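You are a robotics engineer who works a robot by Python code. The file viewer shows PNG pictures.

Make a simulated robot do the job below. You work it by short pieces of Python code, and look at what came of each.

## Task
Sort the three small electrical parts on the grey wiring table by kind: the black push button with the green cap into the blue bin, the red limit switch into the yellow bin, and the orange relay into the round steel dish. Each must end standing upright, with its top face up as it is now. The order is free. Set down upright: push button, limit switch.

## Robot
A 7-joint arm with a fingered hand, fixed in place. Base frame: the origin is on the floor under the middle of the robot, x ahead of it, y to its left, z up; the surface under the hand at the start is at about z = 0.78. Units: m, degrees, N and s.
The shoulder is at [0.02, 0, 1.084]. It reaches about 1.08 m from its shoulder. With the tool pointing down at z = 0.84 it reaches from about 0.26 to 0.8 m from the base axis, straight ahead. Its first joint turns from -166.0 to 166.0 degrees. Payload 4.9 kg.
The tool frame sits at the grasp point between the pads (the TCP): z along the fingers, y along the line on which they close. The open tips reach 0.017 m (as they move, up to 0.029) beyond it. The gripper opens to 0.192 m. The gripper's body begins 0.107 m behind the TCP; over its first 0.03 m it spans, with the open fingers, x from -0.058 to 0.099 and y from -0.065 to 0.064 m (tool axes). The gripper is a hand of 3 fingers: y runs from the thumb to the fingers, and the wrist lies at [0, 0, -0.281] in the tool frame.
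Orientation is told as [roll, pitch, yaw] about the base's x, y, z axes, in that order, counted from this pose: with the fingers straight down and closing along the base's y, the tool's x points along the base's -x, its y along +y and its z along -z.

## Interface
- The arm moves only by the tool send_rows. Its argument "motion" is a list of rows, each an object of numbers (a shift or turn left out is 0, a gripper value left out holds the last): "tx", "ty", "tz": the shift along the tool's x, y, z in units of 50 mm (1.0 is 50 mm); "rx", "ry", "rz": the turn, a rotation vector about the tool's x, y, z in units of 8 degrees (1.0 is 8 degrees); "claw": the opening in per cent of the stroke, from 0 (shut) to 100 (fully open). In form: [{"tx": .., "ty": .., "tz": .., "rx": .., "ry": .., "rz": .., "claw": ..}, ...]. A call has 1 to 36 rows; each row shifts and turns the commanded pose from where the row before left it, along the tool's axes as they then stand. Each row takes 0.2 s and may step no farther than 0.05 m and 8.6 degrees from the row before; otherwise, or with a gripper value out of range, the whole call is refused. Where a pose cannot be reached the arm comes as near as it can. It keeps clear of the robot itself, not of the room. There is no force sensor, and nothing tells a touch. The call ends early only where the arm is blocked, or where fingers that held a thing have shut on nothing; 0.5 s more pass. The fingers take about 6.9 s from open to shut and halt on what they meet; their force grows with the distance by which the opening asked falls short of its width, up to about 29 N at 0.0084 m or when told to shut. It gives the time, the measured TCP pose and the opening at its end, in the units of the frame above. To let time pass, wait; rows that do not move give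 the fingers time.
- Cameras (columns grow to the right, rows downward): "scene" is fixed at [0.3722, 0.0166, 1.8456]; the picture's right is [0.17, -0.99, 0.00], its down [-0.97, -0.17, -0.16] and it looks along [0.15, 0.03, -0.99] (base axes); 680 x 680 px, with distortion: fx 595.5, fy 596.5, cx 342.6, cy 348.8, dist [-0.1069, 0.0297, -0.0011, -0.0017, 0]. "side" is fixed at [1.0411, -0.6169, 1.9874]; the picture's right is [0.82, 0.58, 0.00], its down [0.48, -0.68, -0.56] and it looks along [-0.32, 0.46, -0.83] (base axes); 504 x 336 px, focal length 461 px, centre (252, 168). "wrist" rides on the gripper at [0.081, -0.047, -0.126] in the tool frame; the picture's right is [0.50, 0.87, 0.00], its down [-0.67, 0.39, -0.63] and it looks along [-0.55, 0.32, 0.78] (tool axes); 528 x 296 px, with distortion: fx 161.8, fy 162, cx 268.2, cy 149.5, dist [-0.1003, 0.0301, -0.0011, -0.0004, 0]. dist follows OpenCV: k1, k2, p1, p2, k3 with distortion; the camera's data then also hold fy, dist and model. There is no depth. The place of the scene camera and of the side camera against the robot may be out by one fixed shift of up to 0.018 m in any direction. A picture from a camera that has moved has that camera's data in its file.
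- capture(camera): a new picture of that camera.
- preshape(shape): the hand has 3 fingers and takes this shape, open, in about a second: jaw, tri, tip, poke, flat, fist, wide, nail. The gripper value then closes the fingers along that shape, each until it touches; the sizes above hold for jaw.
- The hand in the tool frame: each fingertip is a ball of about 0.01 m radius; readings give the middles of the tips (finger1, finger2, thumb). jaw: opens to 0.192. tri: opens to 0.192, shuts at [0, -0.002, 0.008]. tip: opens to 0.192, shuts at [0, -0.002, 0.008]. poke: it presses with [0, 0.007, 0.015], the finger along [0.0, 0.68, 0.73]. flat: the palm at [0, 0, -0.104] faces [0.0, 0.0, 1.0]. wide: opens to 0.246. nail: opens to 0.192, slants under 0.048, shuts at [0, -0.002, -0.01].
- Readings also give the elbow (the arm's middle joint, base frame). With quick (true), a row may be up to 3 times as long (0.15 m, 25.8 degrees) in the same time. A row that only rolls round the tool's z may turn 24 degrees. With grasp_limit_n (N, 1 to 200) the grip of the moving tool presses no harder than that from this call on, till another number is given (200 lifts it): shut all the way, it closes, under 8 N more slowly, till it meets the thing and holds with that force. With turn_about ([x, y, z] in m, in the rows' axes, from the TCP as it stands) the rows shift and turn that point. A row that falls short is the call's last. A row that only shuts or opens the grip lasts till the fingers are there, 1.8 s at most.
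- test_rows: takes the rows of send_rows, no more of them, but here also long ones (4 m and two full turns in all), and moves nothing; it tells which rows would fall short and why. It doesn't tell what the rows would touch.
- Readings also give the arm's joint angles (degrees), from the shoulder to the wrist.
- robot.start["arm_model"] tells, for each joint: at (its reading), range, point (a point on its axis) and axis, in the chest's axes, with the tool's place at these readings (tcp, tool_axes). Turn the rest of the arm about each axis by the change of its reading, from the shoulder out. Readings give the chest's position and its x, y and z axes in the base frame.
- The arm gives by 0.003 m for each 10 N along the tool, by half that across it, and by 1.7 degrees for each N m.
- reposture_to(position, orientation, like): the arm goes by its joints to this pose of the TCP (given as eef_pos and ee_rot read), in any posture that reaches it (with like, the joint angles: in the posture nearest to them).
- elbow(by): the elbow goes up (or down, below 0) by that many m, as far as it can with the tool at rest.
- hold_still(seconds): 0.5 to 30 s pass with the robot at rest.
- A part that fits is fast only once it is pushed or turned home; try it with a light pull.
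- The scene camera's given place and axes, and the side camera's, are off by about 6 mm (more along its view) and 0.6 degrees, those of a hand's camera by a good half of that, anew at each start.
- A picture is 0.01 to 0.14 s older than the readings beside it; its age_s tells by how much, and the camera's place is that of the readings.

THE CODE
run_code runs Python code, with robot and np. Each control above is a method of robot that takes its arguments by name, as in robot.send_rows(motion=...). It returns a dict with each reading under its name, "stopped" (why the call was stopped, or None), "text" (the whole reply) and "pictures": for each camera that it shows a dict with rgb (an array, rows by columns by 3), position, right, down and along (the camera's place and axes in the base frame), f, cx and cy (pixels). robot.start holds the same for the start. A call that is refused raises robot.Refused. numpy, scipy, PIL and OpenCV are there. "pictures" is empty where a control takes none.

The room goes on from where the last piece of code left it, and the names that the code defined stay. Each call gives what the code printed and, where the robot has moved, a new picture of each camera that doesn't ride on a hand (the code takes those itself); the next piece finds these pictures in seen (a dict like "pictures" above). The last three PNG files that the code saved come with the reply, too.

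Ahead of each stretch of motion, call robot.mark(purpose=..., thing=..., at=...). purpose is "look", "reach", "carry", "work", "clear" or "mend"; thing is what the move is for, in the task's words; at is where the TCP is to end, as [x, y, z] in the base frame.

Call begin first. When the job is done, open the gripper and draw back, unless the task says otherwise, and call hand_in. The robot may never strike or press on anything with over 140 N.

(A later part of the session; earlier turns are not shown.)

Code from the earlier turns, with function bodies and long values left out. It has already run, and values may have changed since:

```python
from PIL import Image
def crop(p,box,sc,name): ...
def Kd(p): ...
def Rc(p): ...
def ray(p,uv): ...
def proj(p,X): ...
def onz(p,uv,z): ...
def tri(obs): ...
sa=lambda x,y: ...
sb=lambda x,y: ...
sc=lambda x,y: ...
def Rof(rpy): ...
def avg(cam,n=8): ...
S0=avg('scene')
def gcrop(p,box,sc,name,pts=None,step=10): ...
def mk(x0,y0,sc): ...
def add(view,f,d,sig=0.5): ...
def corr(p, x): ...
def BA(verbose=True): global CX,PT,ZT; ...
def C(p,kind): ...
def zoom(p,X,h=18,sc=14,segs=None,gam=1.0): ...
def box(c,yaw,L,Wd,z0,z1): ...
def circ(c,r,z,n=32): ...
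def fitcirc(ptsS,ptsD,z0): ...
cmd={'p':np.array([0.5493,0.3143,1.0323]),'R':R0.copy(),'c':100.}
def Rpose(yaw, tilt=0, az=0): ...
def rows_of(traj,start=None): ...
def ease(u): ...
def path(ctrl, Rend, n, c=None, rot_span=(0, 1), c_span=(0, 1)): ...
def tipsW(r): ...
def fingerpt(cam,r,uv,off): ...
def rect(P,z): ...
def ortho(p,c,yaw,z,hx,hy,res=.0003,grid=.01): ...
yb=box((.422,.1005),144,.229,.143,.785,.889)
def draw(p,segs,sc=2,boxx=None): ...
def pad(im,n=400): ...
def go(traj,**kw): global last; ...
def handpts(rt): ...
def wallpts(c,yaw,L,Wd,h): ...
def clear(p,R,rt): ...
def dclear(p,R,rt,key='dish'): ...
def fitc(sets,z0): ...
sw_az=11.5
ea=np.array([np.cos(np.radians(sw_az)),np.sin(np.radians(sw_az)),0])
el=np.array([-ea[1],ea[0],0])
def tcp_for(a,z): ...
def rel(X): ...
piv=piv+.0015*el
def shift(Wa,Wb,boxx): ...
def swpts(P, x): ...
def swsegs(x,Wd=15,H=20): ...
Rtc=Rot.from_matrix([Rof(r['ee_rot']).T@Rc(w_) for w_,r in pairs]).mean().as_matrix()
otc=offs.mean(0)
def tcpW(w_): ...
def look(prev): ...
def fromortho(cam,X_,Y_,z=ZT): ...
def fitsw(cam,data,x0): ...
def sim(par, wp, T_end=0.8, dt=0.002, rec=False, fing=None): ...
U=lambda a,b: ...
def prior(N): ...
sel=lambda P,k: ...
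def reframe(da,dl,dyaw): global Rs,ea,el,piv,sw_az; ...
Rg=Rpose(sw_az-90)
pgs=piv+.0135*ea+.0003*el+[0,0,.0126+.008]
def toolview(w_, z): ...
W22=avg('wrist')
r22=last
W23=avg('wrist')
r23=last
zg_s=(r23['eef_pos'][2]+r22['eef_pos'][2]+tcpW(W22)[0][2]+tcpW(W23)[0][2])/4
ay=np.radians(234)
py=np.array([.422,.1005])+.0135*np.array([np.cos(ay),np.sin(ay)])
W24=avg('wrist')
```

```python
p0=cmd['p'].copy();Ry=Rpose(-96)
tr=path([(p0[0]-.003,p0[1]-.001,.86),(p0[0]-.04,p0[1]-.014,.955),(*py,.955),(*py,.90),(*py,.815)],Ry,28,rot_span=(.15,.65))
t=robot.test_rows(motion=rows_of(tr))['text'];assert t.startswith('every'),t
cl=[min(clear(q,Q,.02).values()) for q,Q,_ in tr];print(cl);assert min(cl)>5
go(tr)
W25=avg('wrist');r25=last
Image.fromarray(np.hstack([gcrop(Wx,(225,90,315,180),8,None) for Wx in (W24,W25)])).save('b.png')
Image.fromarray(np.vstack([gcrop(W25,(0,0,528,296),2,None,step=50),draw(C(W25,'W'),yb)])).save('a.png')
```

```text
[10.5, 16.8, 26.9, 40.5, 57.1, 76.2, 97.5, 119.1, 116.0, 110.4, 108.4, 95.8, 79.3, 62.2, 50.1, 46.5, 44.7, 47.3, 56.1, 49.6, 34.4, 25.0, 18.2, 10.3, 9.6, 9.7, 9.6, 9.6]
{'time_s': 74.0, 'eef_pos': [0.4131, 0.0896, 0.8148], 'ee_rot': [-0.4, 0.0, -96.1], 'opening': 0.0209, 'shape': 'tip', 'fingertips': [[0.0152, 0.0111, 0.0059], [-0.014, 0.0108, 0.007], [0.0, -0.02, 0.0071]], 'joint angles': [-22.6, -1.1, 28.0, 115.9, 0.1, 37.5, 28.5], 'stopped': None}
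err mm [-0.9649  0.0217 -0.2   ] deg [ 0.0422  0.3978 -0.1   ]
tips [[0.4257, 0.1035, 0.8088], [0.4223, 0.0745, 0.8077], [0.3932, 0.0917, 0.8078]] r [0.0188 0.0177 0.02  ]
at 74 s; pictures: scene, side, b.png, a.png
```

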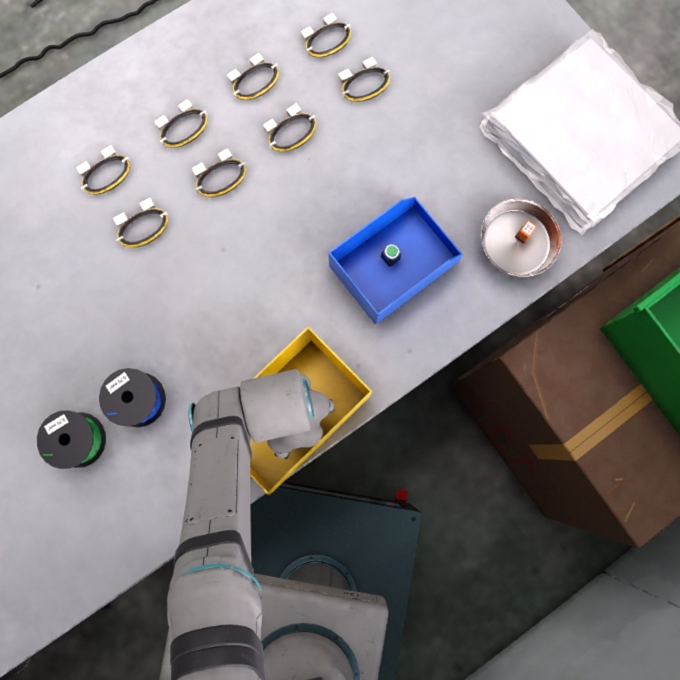

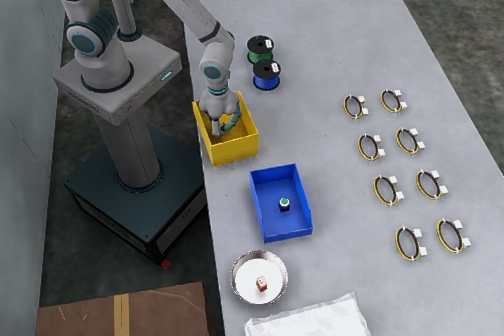

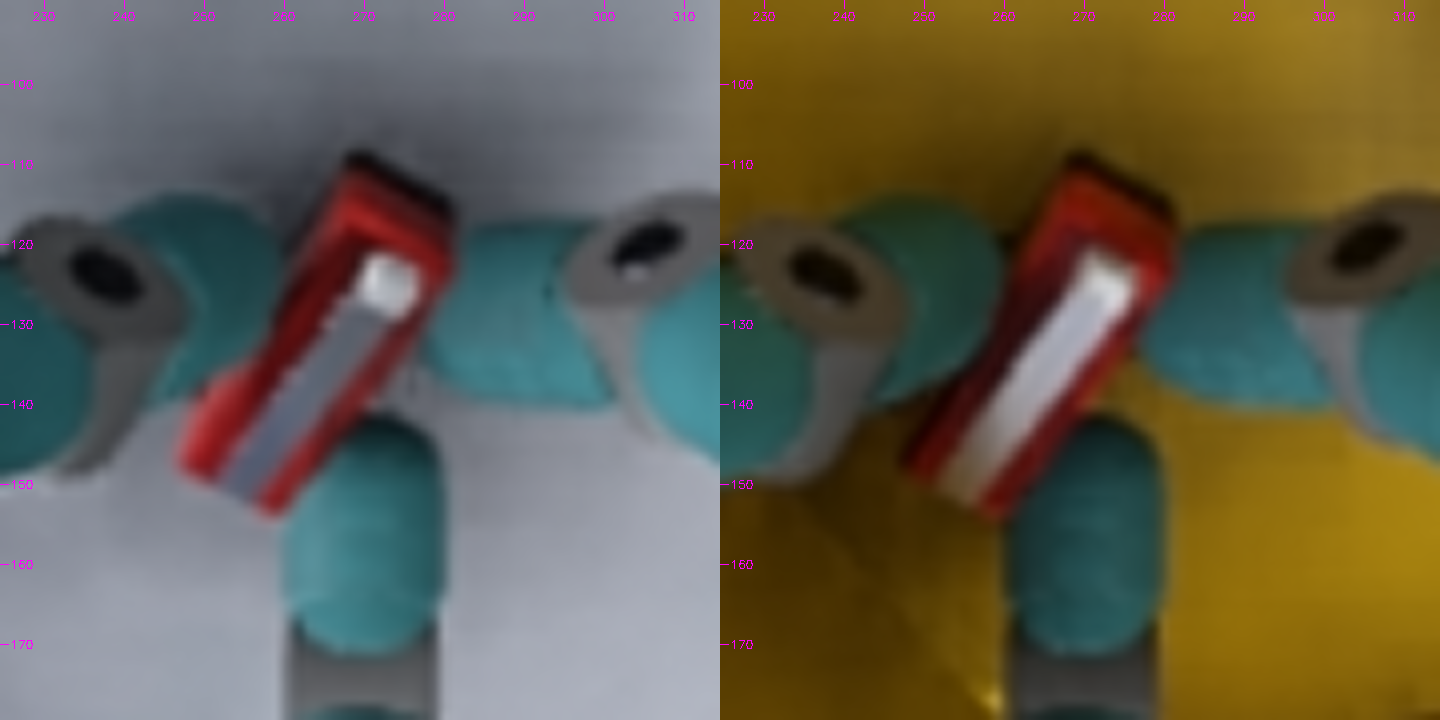

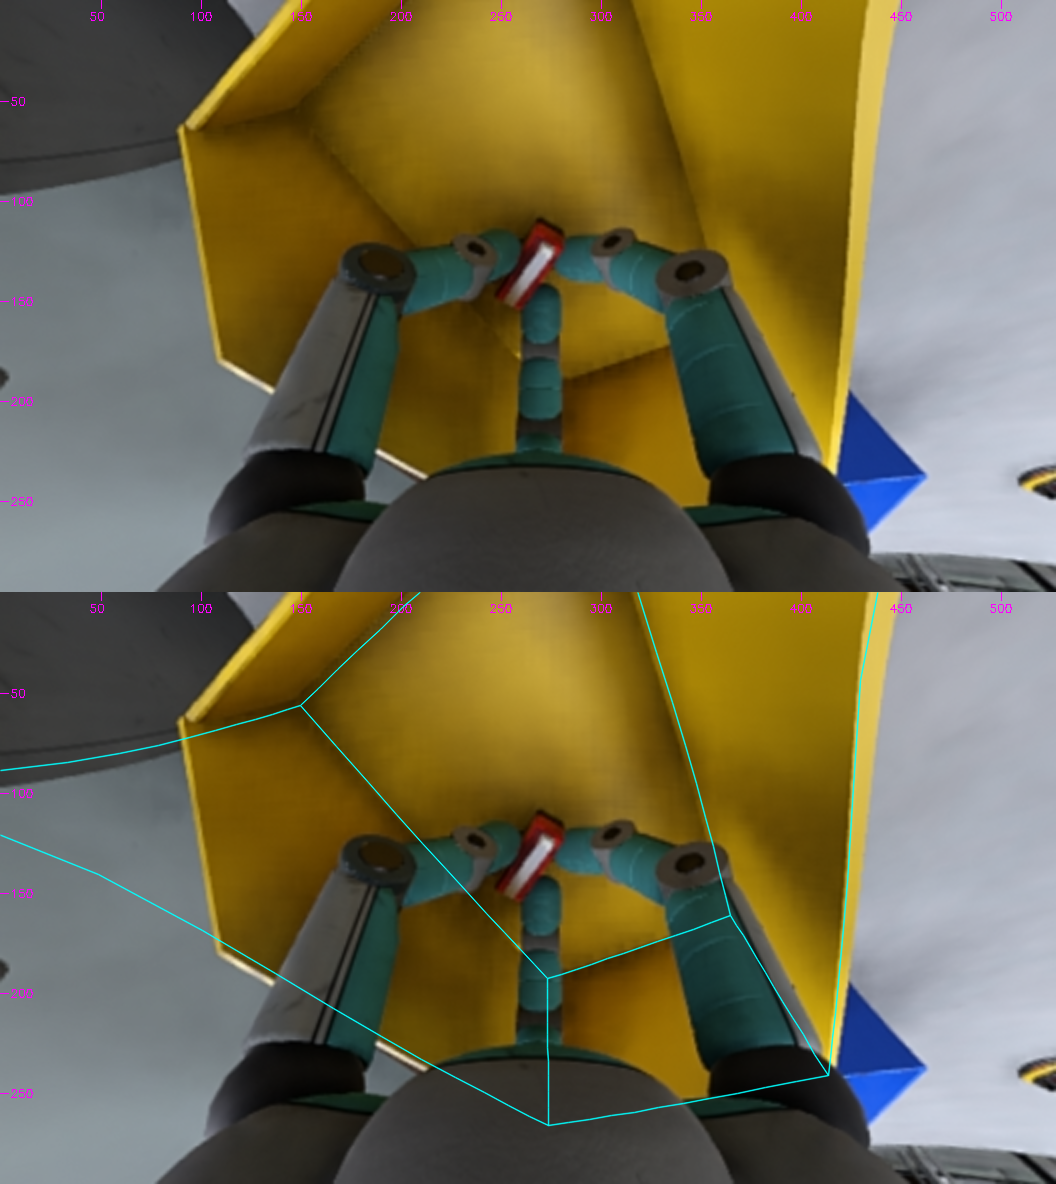

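```python
go(path([(*py,.8038)],Ry,4))
W26=avg('wrist');r26=last;print(tcpW(W26)[0])
Image.fromarray(np.hstack([gcrop(Wx,(225,90,315,180),8,None) for Wx in (W25,W26)])).save('b.png')
print(shift(W25,W26,(264,118,280,135)),shift(W25,W26,(250,138,268,152)),shift(W25,W26,(231,118,245,130)))
```

```text
{'time_s': 75.0, 'eef_pos': [0.4153, 0.0897, 0.8037], 'ee_rot': [-0.4, 0.1, -96.1], 'opening': 0.0209, 'shape': 'tip', 'fingertips': [[0.0152, 0.0111, 0.0059], [-0.014, 0.0108, 0.007], [0.0, -0.02, 0.0071]], 'joint angles': [-22.5, 0.2, 28.7, 115.4, 0.2, 36.1, 28.4], 'stopped': None}
err mm [ 1.2351  0.1217 -0.1   ] deg [ 0.1416  0.3872 -0.0997]
tips [[0.4279, 0.1036, 0.7977], [0.4245, 0.0746, 0.7966], [0.3954, 0.0918, 0.7967]] r [0.0188 0.0177 0.02  ]
[0.415  0.0897 0.8043]
[0.21 0.61] [0.19 0.47] [ 0.07 -0.01]
at 75 s; pictures: scene, side, b.png
```

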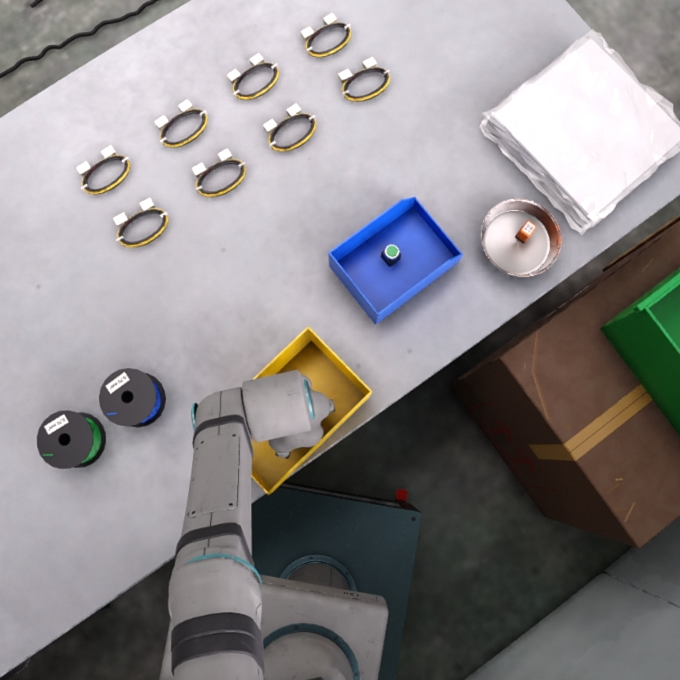

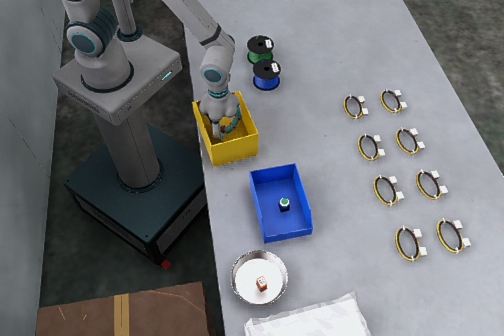

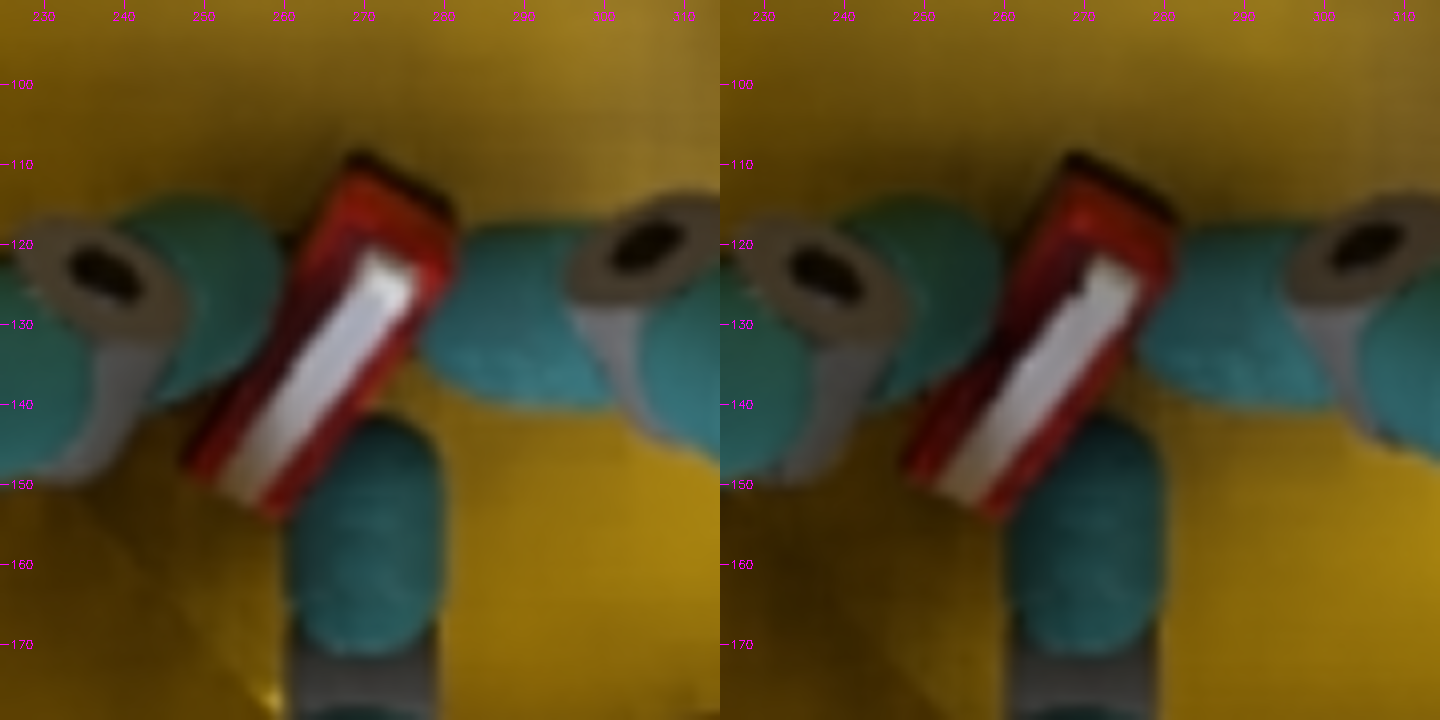

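```python
p0=cmd['p'].copy();p1=p0+Ry@[0,.002,0]
print(clear(p1,Ry,.0266));assert clear(p1,Ry,.0266)['yellow']>2.5
robot.mark(purpose='clear',thing='red limit switch',at=[p1[0],p1[1],.90])
tr=[(p0,Ry,18.),(p1,Ry,18.)];sv=dict(cmd);cmd['p']=p1
tr+=path([(p1[0],p1[1],.90)],Ry,8);cmd.update(sv)
go(tr)
W27=avg('wrist');gcrop(W27,(200,30,340,170),6,'a.png');
```

```text
{'blue': 154.9, 'yellow': 3.8, 'dish': 369.1, 'table': 4.5}
{'time_s': 78.0, 'eef_pos': [0.4168, 0.0919, 0.8985], 'ee_rot': [-0.1, 0.1, -96.0], 'opening': 0.035, 'shape': 'tip', 'fingertips': [[0.0245, 0.0131, 0.0077], [-0.0238, 0.0129, 0.008], [0.0001, -0.0281, 0.0077]], 'joint angles': [-22.6, -8.1, 22.7, 116.7, 0.1, 48.9, 28.5], 'stopped': None}
err mm [ 0.7461  2.5308 -1.5   ] deg [0.1099 0.089  0.0001]
tips [[0.4324, 0.1149, 0.8908], [0.4271, 0.0669, 0.8904], [0.3889, 0.095, 0.8908]] r [0.0278 0.0271 0.0281]
at 78 s; pictures: scene, side, a.png
```

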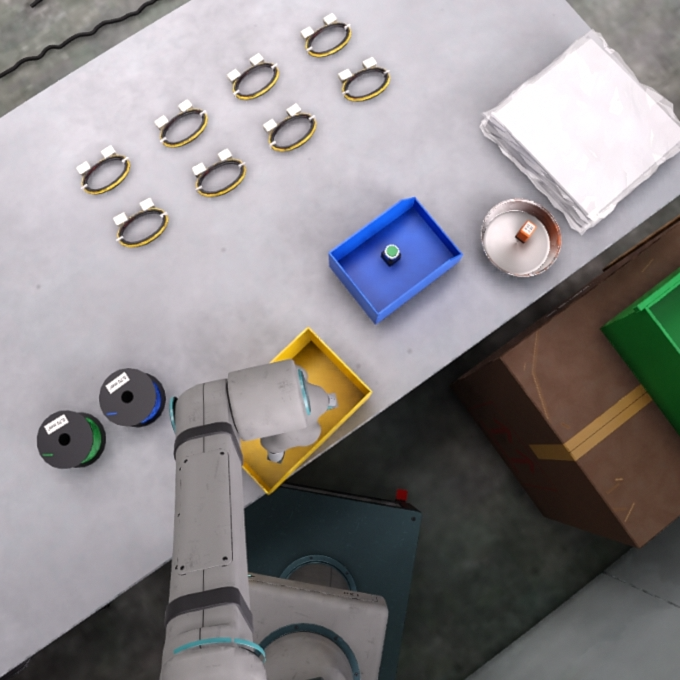

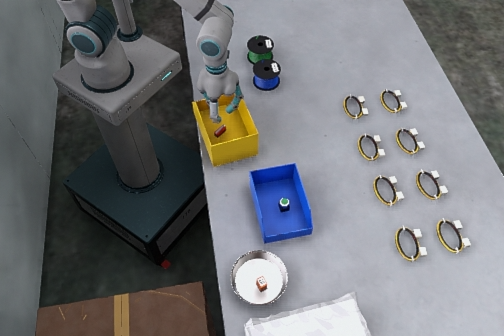

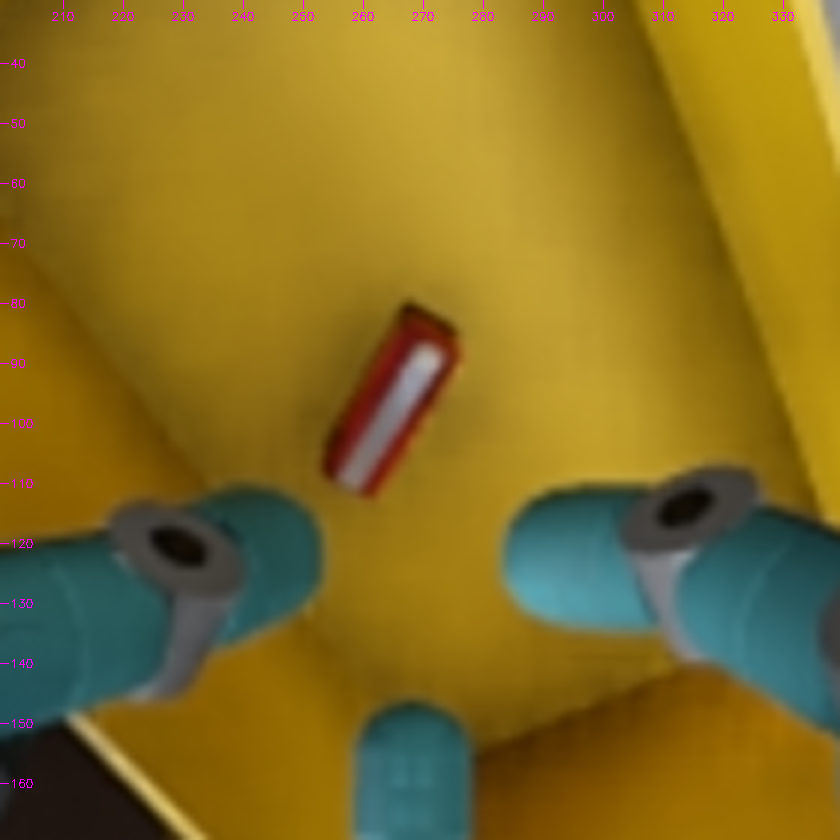

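```python
p0=cmd['p'].copy();pe=[.48,.27,1.03]
robot.mark(purpose='clear',thing='red limit switch',at=pe)
tr=path([(p0[0],p0[1],1.02),pe],Ry,16,c=100,c_span=(.25,1))
t=robot.test_rows(motion=rows_of(tr))['text'];assert t.startswith('every'),t
cl=[min(clear(q,Q,.0093+c*.00096).values()) for q,Q,c in tr];print(cl);assert min(cl)>10
go(tr)
Sf=avg('scene');Df=avg('side')
P3=[(.7335,-.027,.80),(.410,.09,.795),(.818,-.265,.81)]
Image.fromarray(np.vstack([np.hstack([zoom(C(Sf,'S'),X_,h=20,sc=10) for X_ in P3]),np.hstack([zoom(C(Df,'D'),X_,h=20,sc=10) for X_ in P3])])).save('a.png')
a_=S0['rgb'];b_=Sf['rgb']*np.median(a_/(Sf['rgb']+1))
Image.fromarray(np.clip(np.abs(a_-b_)*3,0,255).astype(np.uint8)).save('b.png')
for nm,bx in dict(blue=(325,235,360,290),yellow=(340,360,380,420),dish=(478,215,500,260),spool=(100,368,168,430),loom2=(190,148,250,200),loom3=(260,100,320,155),bags=(478,100,530,170)).items(): print(nm,shift(S0,Sf,bx))
```

```text
[31.2, 36.8, 45.2, 56.6, 61.0, 69.7, 82.8, 99.4, 108.4, 111.7, 115.7, 120.1, 124.4, 127.9, 129.8, 129.8]
{'time_s': 81.7, 'eef_pos': [0.4801, 0.2699, 1.0282], 'ee_rot': [-0.2, 0.1, -96.0], 'opening': 0.1913, 'shape': 'tip', 'fingertips': [[0.0925, 0.0538, 0.0077], [-0.0922, 0.0533, 0.0078], [0.0, -0.1061, 0.0077]], 'joint angles': [-37.7, 6.7, 13.4, 90.3, 0.1, 69.7, 43.7], 'stopped': None}
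err mm [ 0.1 -0.1 -1.8] deg [0.1204 0.1885 0.0002]
tips [[0.5432, 0.3563, 1.0205], [0.5234, 0.1727, 1.0201], [0.3746, 0.281, 1.0209]] r [0.107  0.1065 0.1061]
blue [0.03 0.03]
yellow [-0.   -0.02]
dish [-0.01 -0.01]
spool [-0.2   0.28]
loom2 [0.   0.01]
loom3 [ 0.   -0.01]
bags [-0.   -0.01]
at 82 s; pictures: scene, side, a.png, b.png
```

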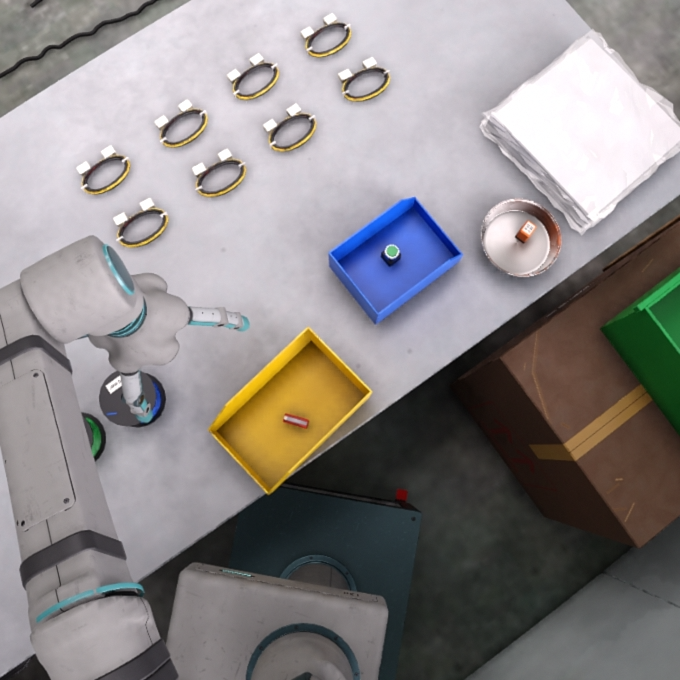

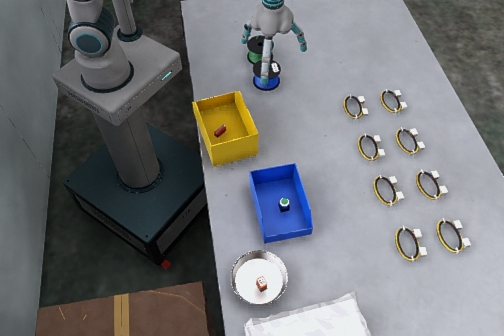

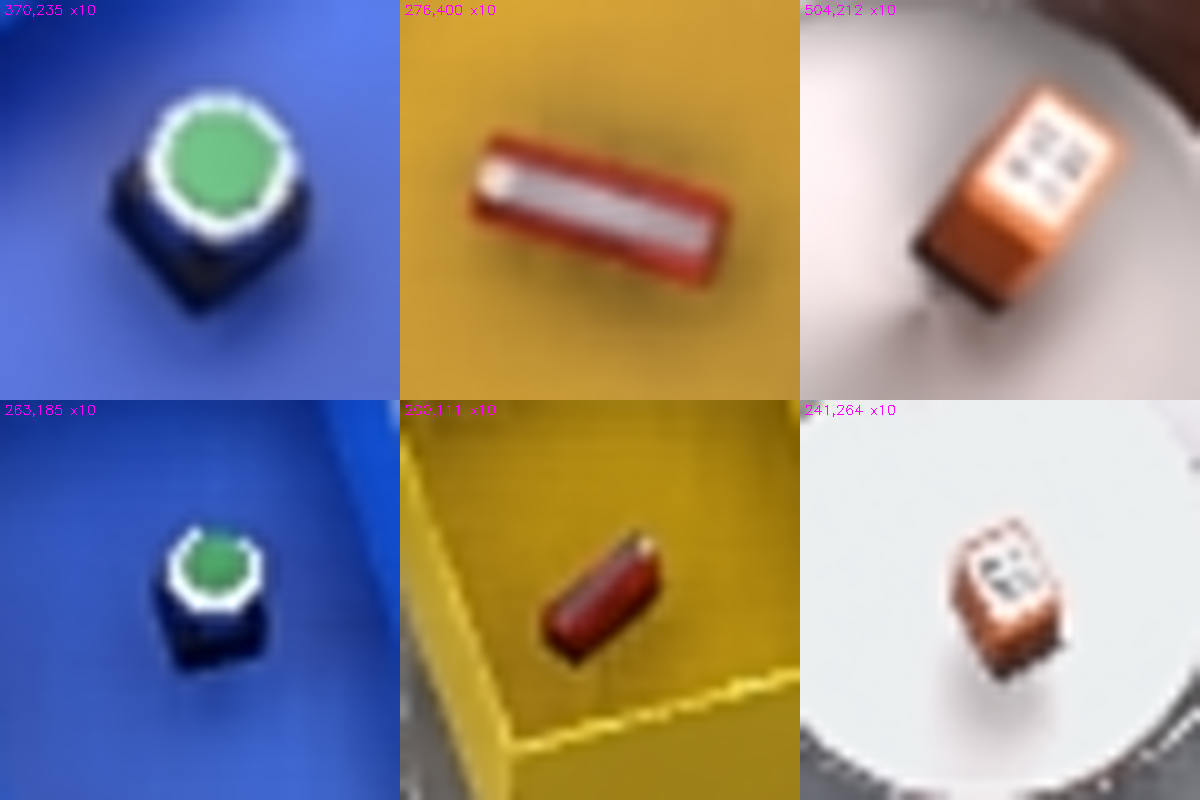

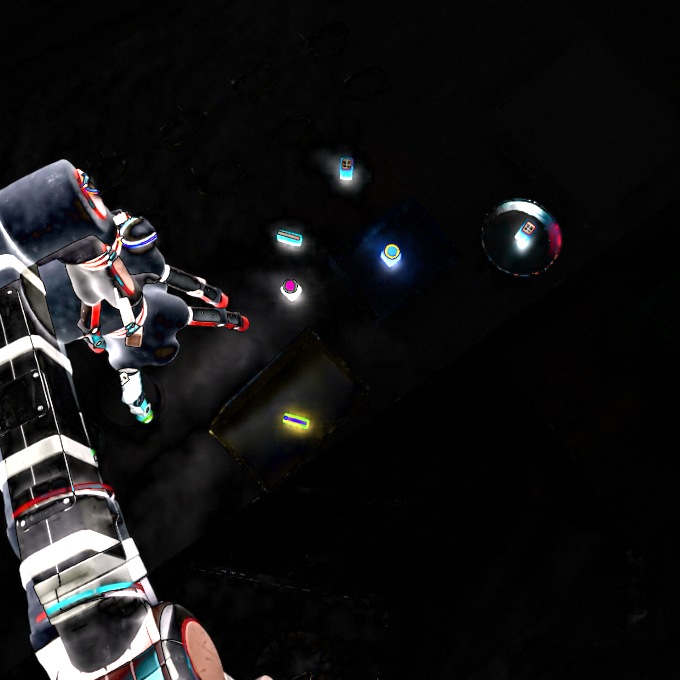

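Request:
hand_in()

```text
Handed in.
```

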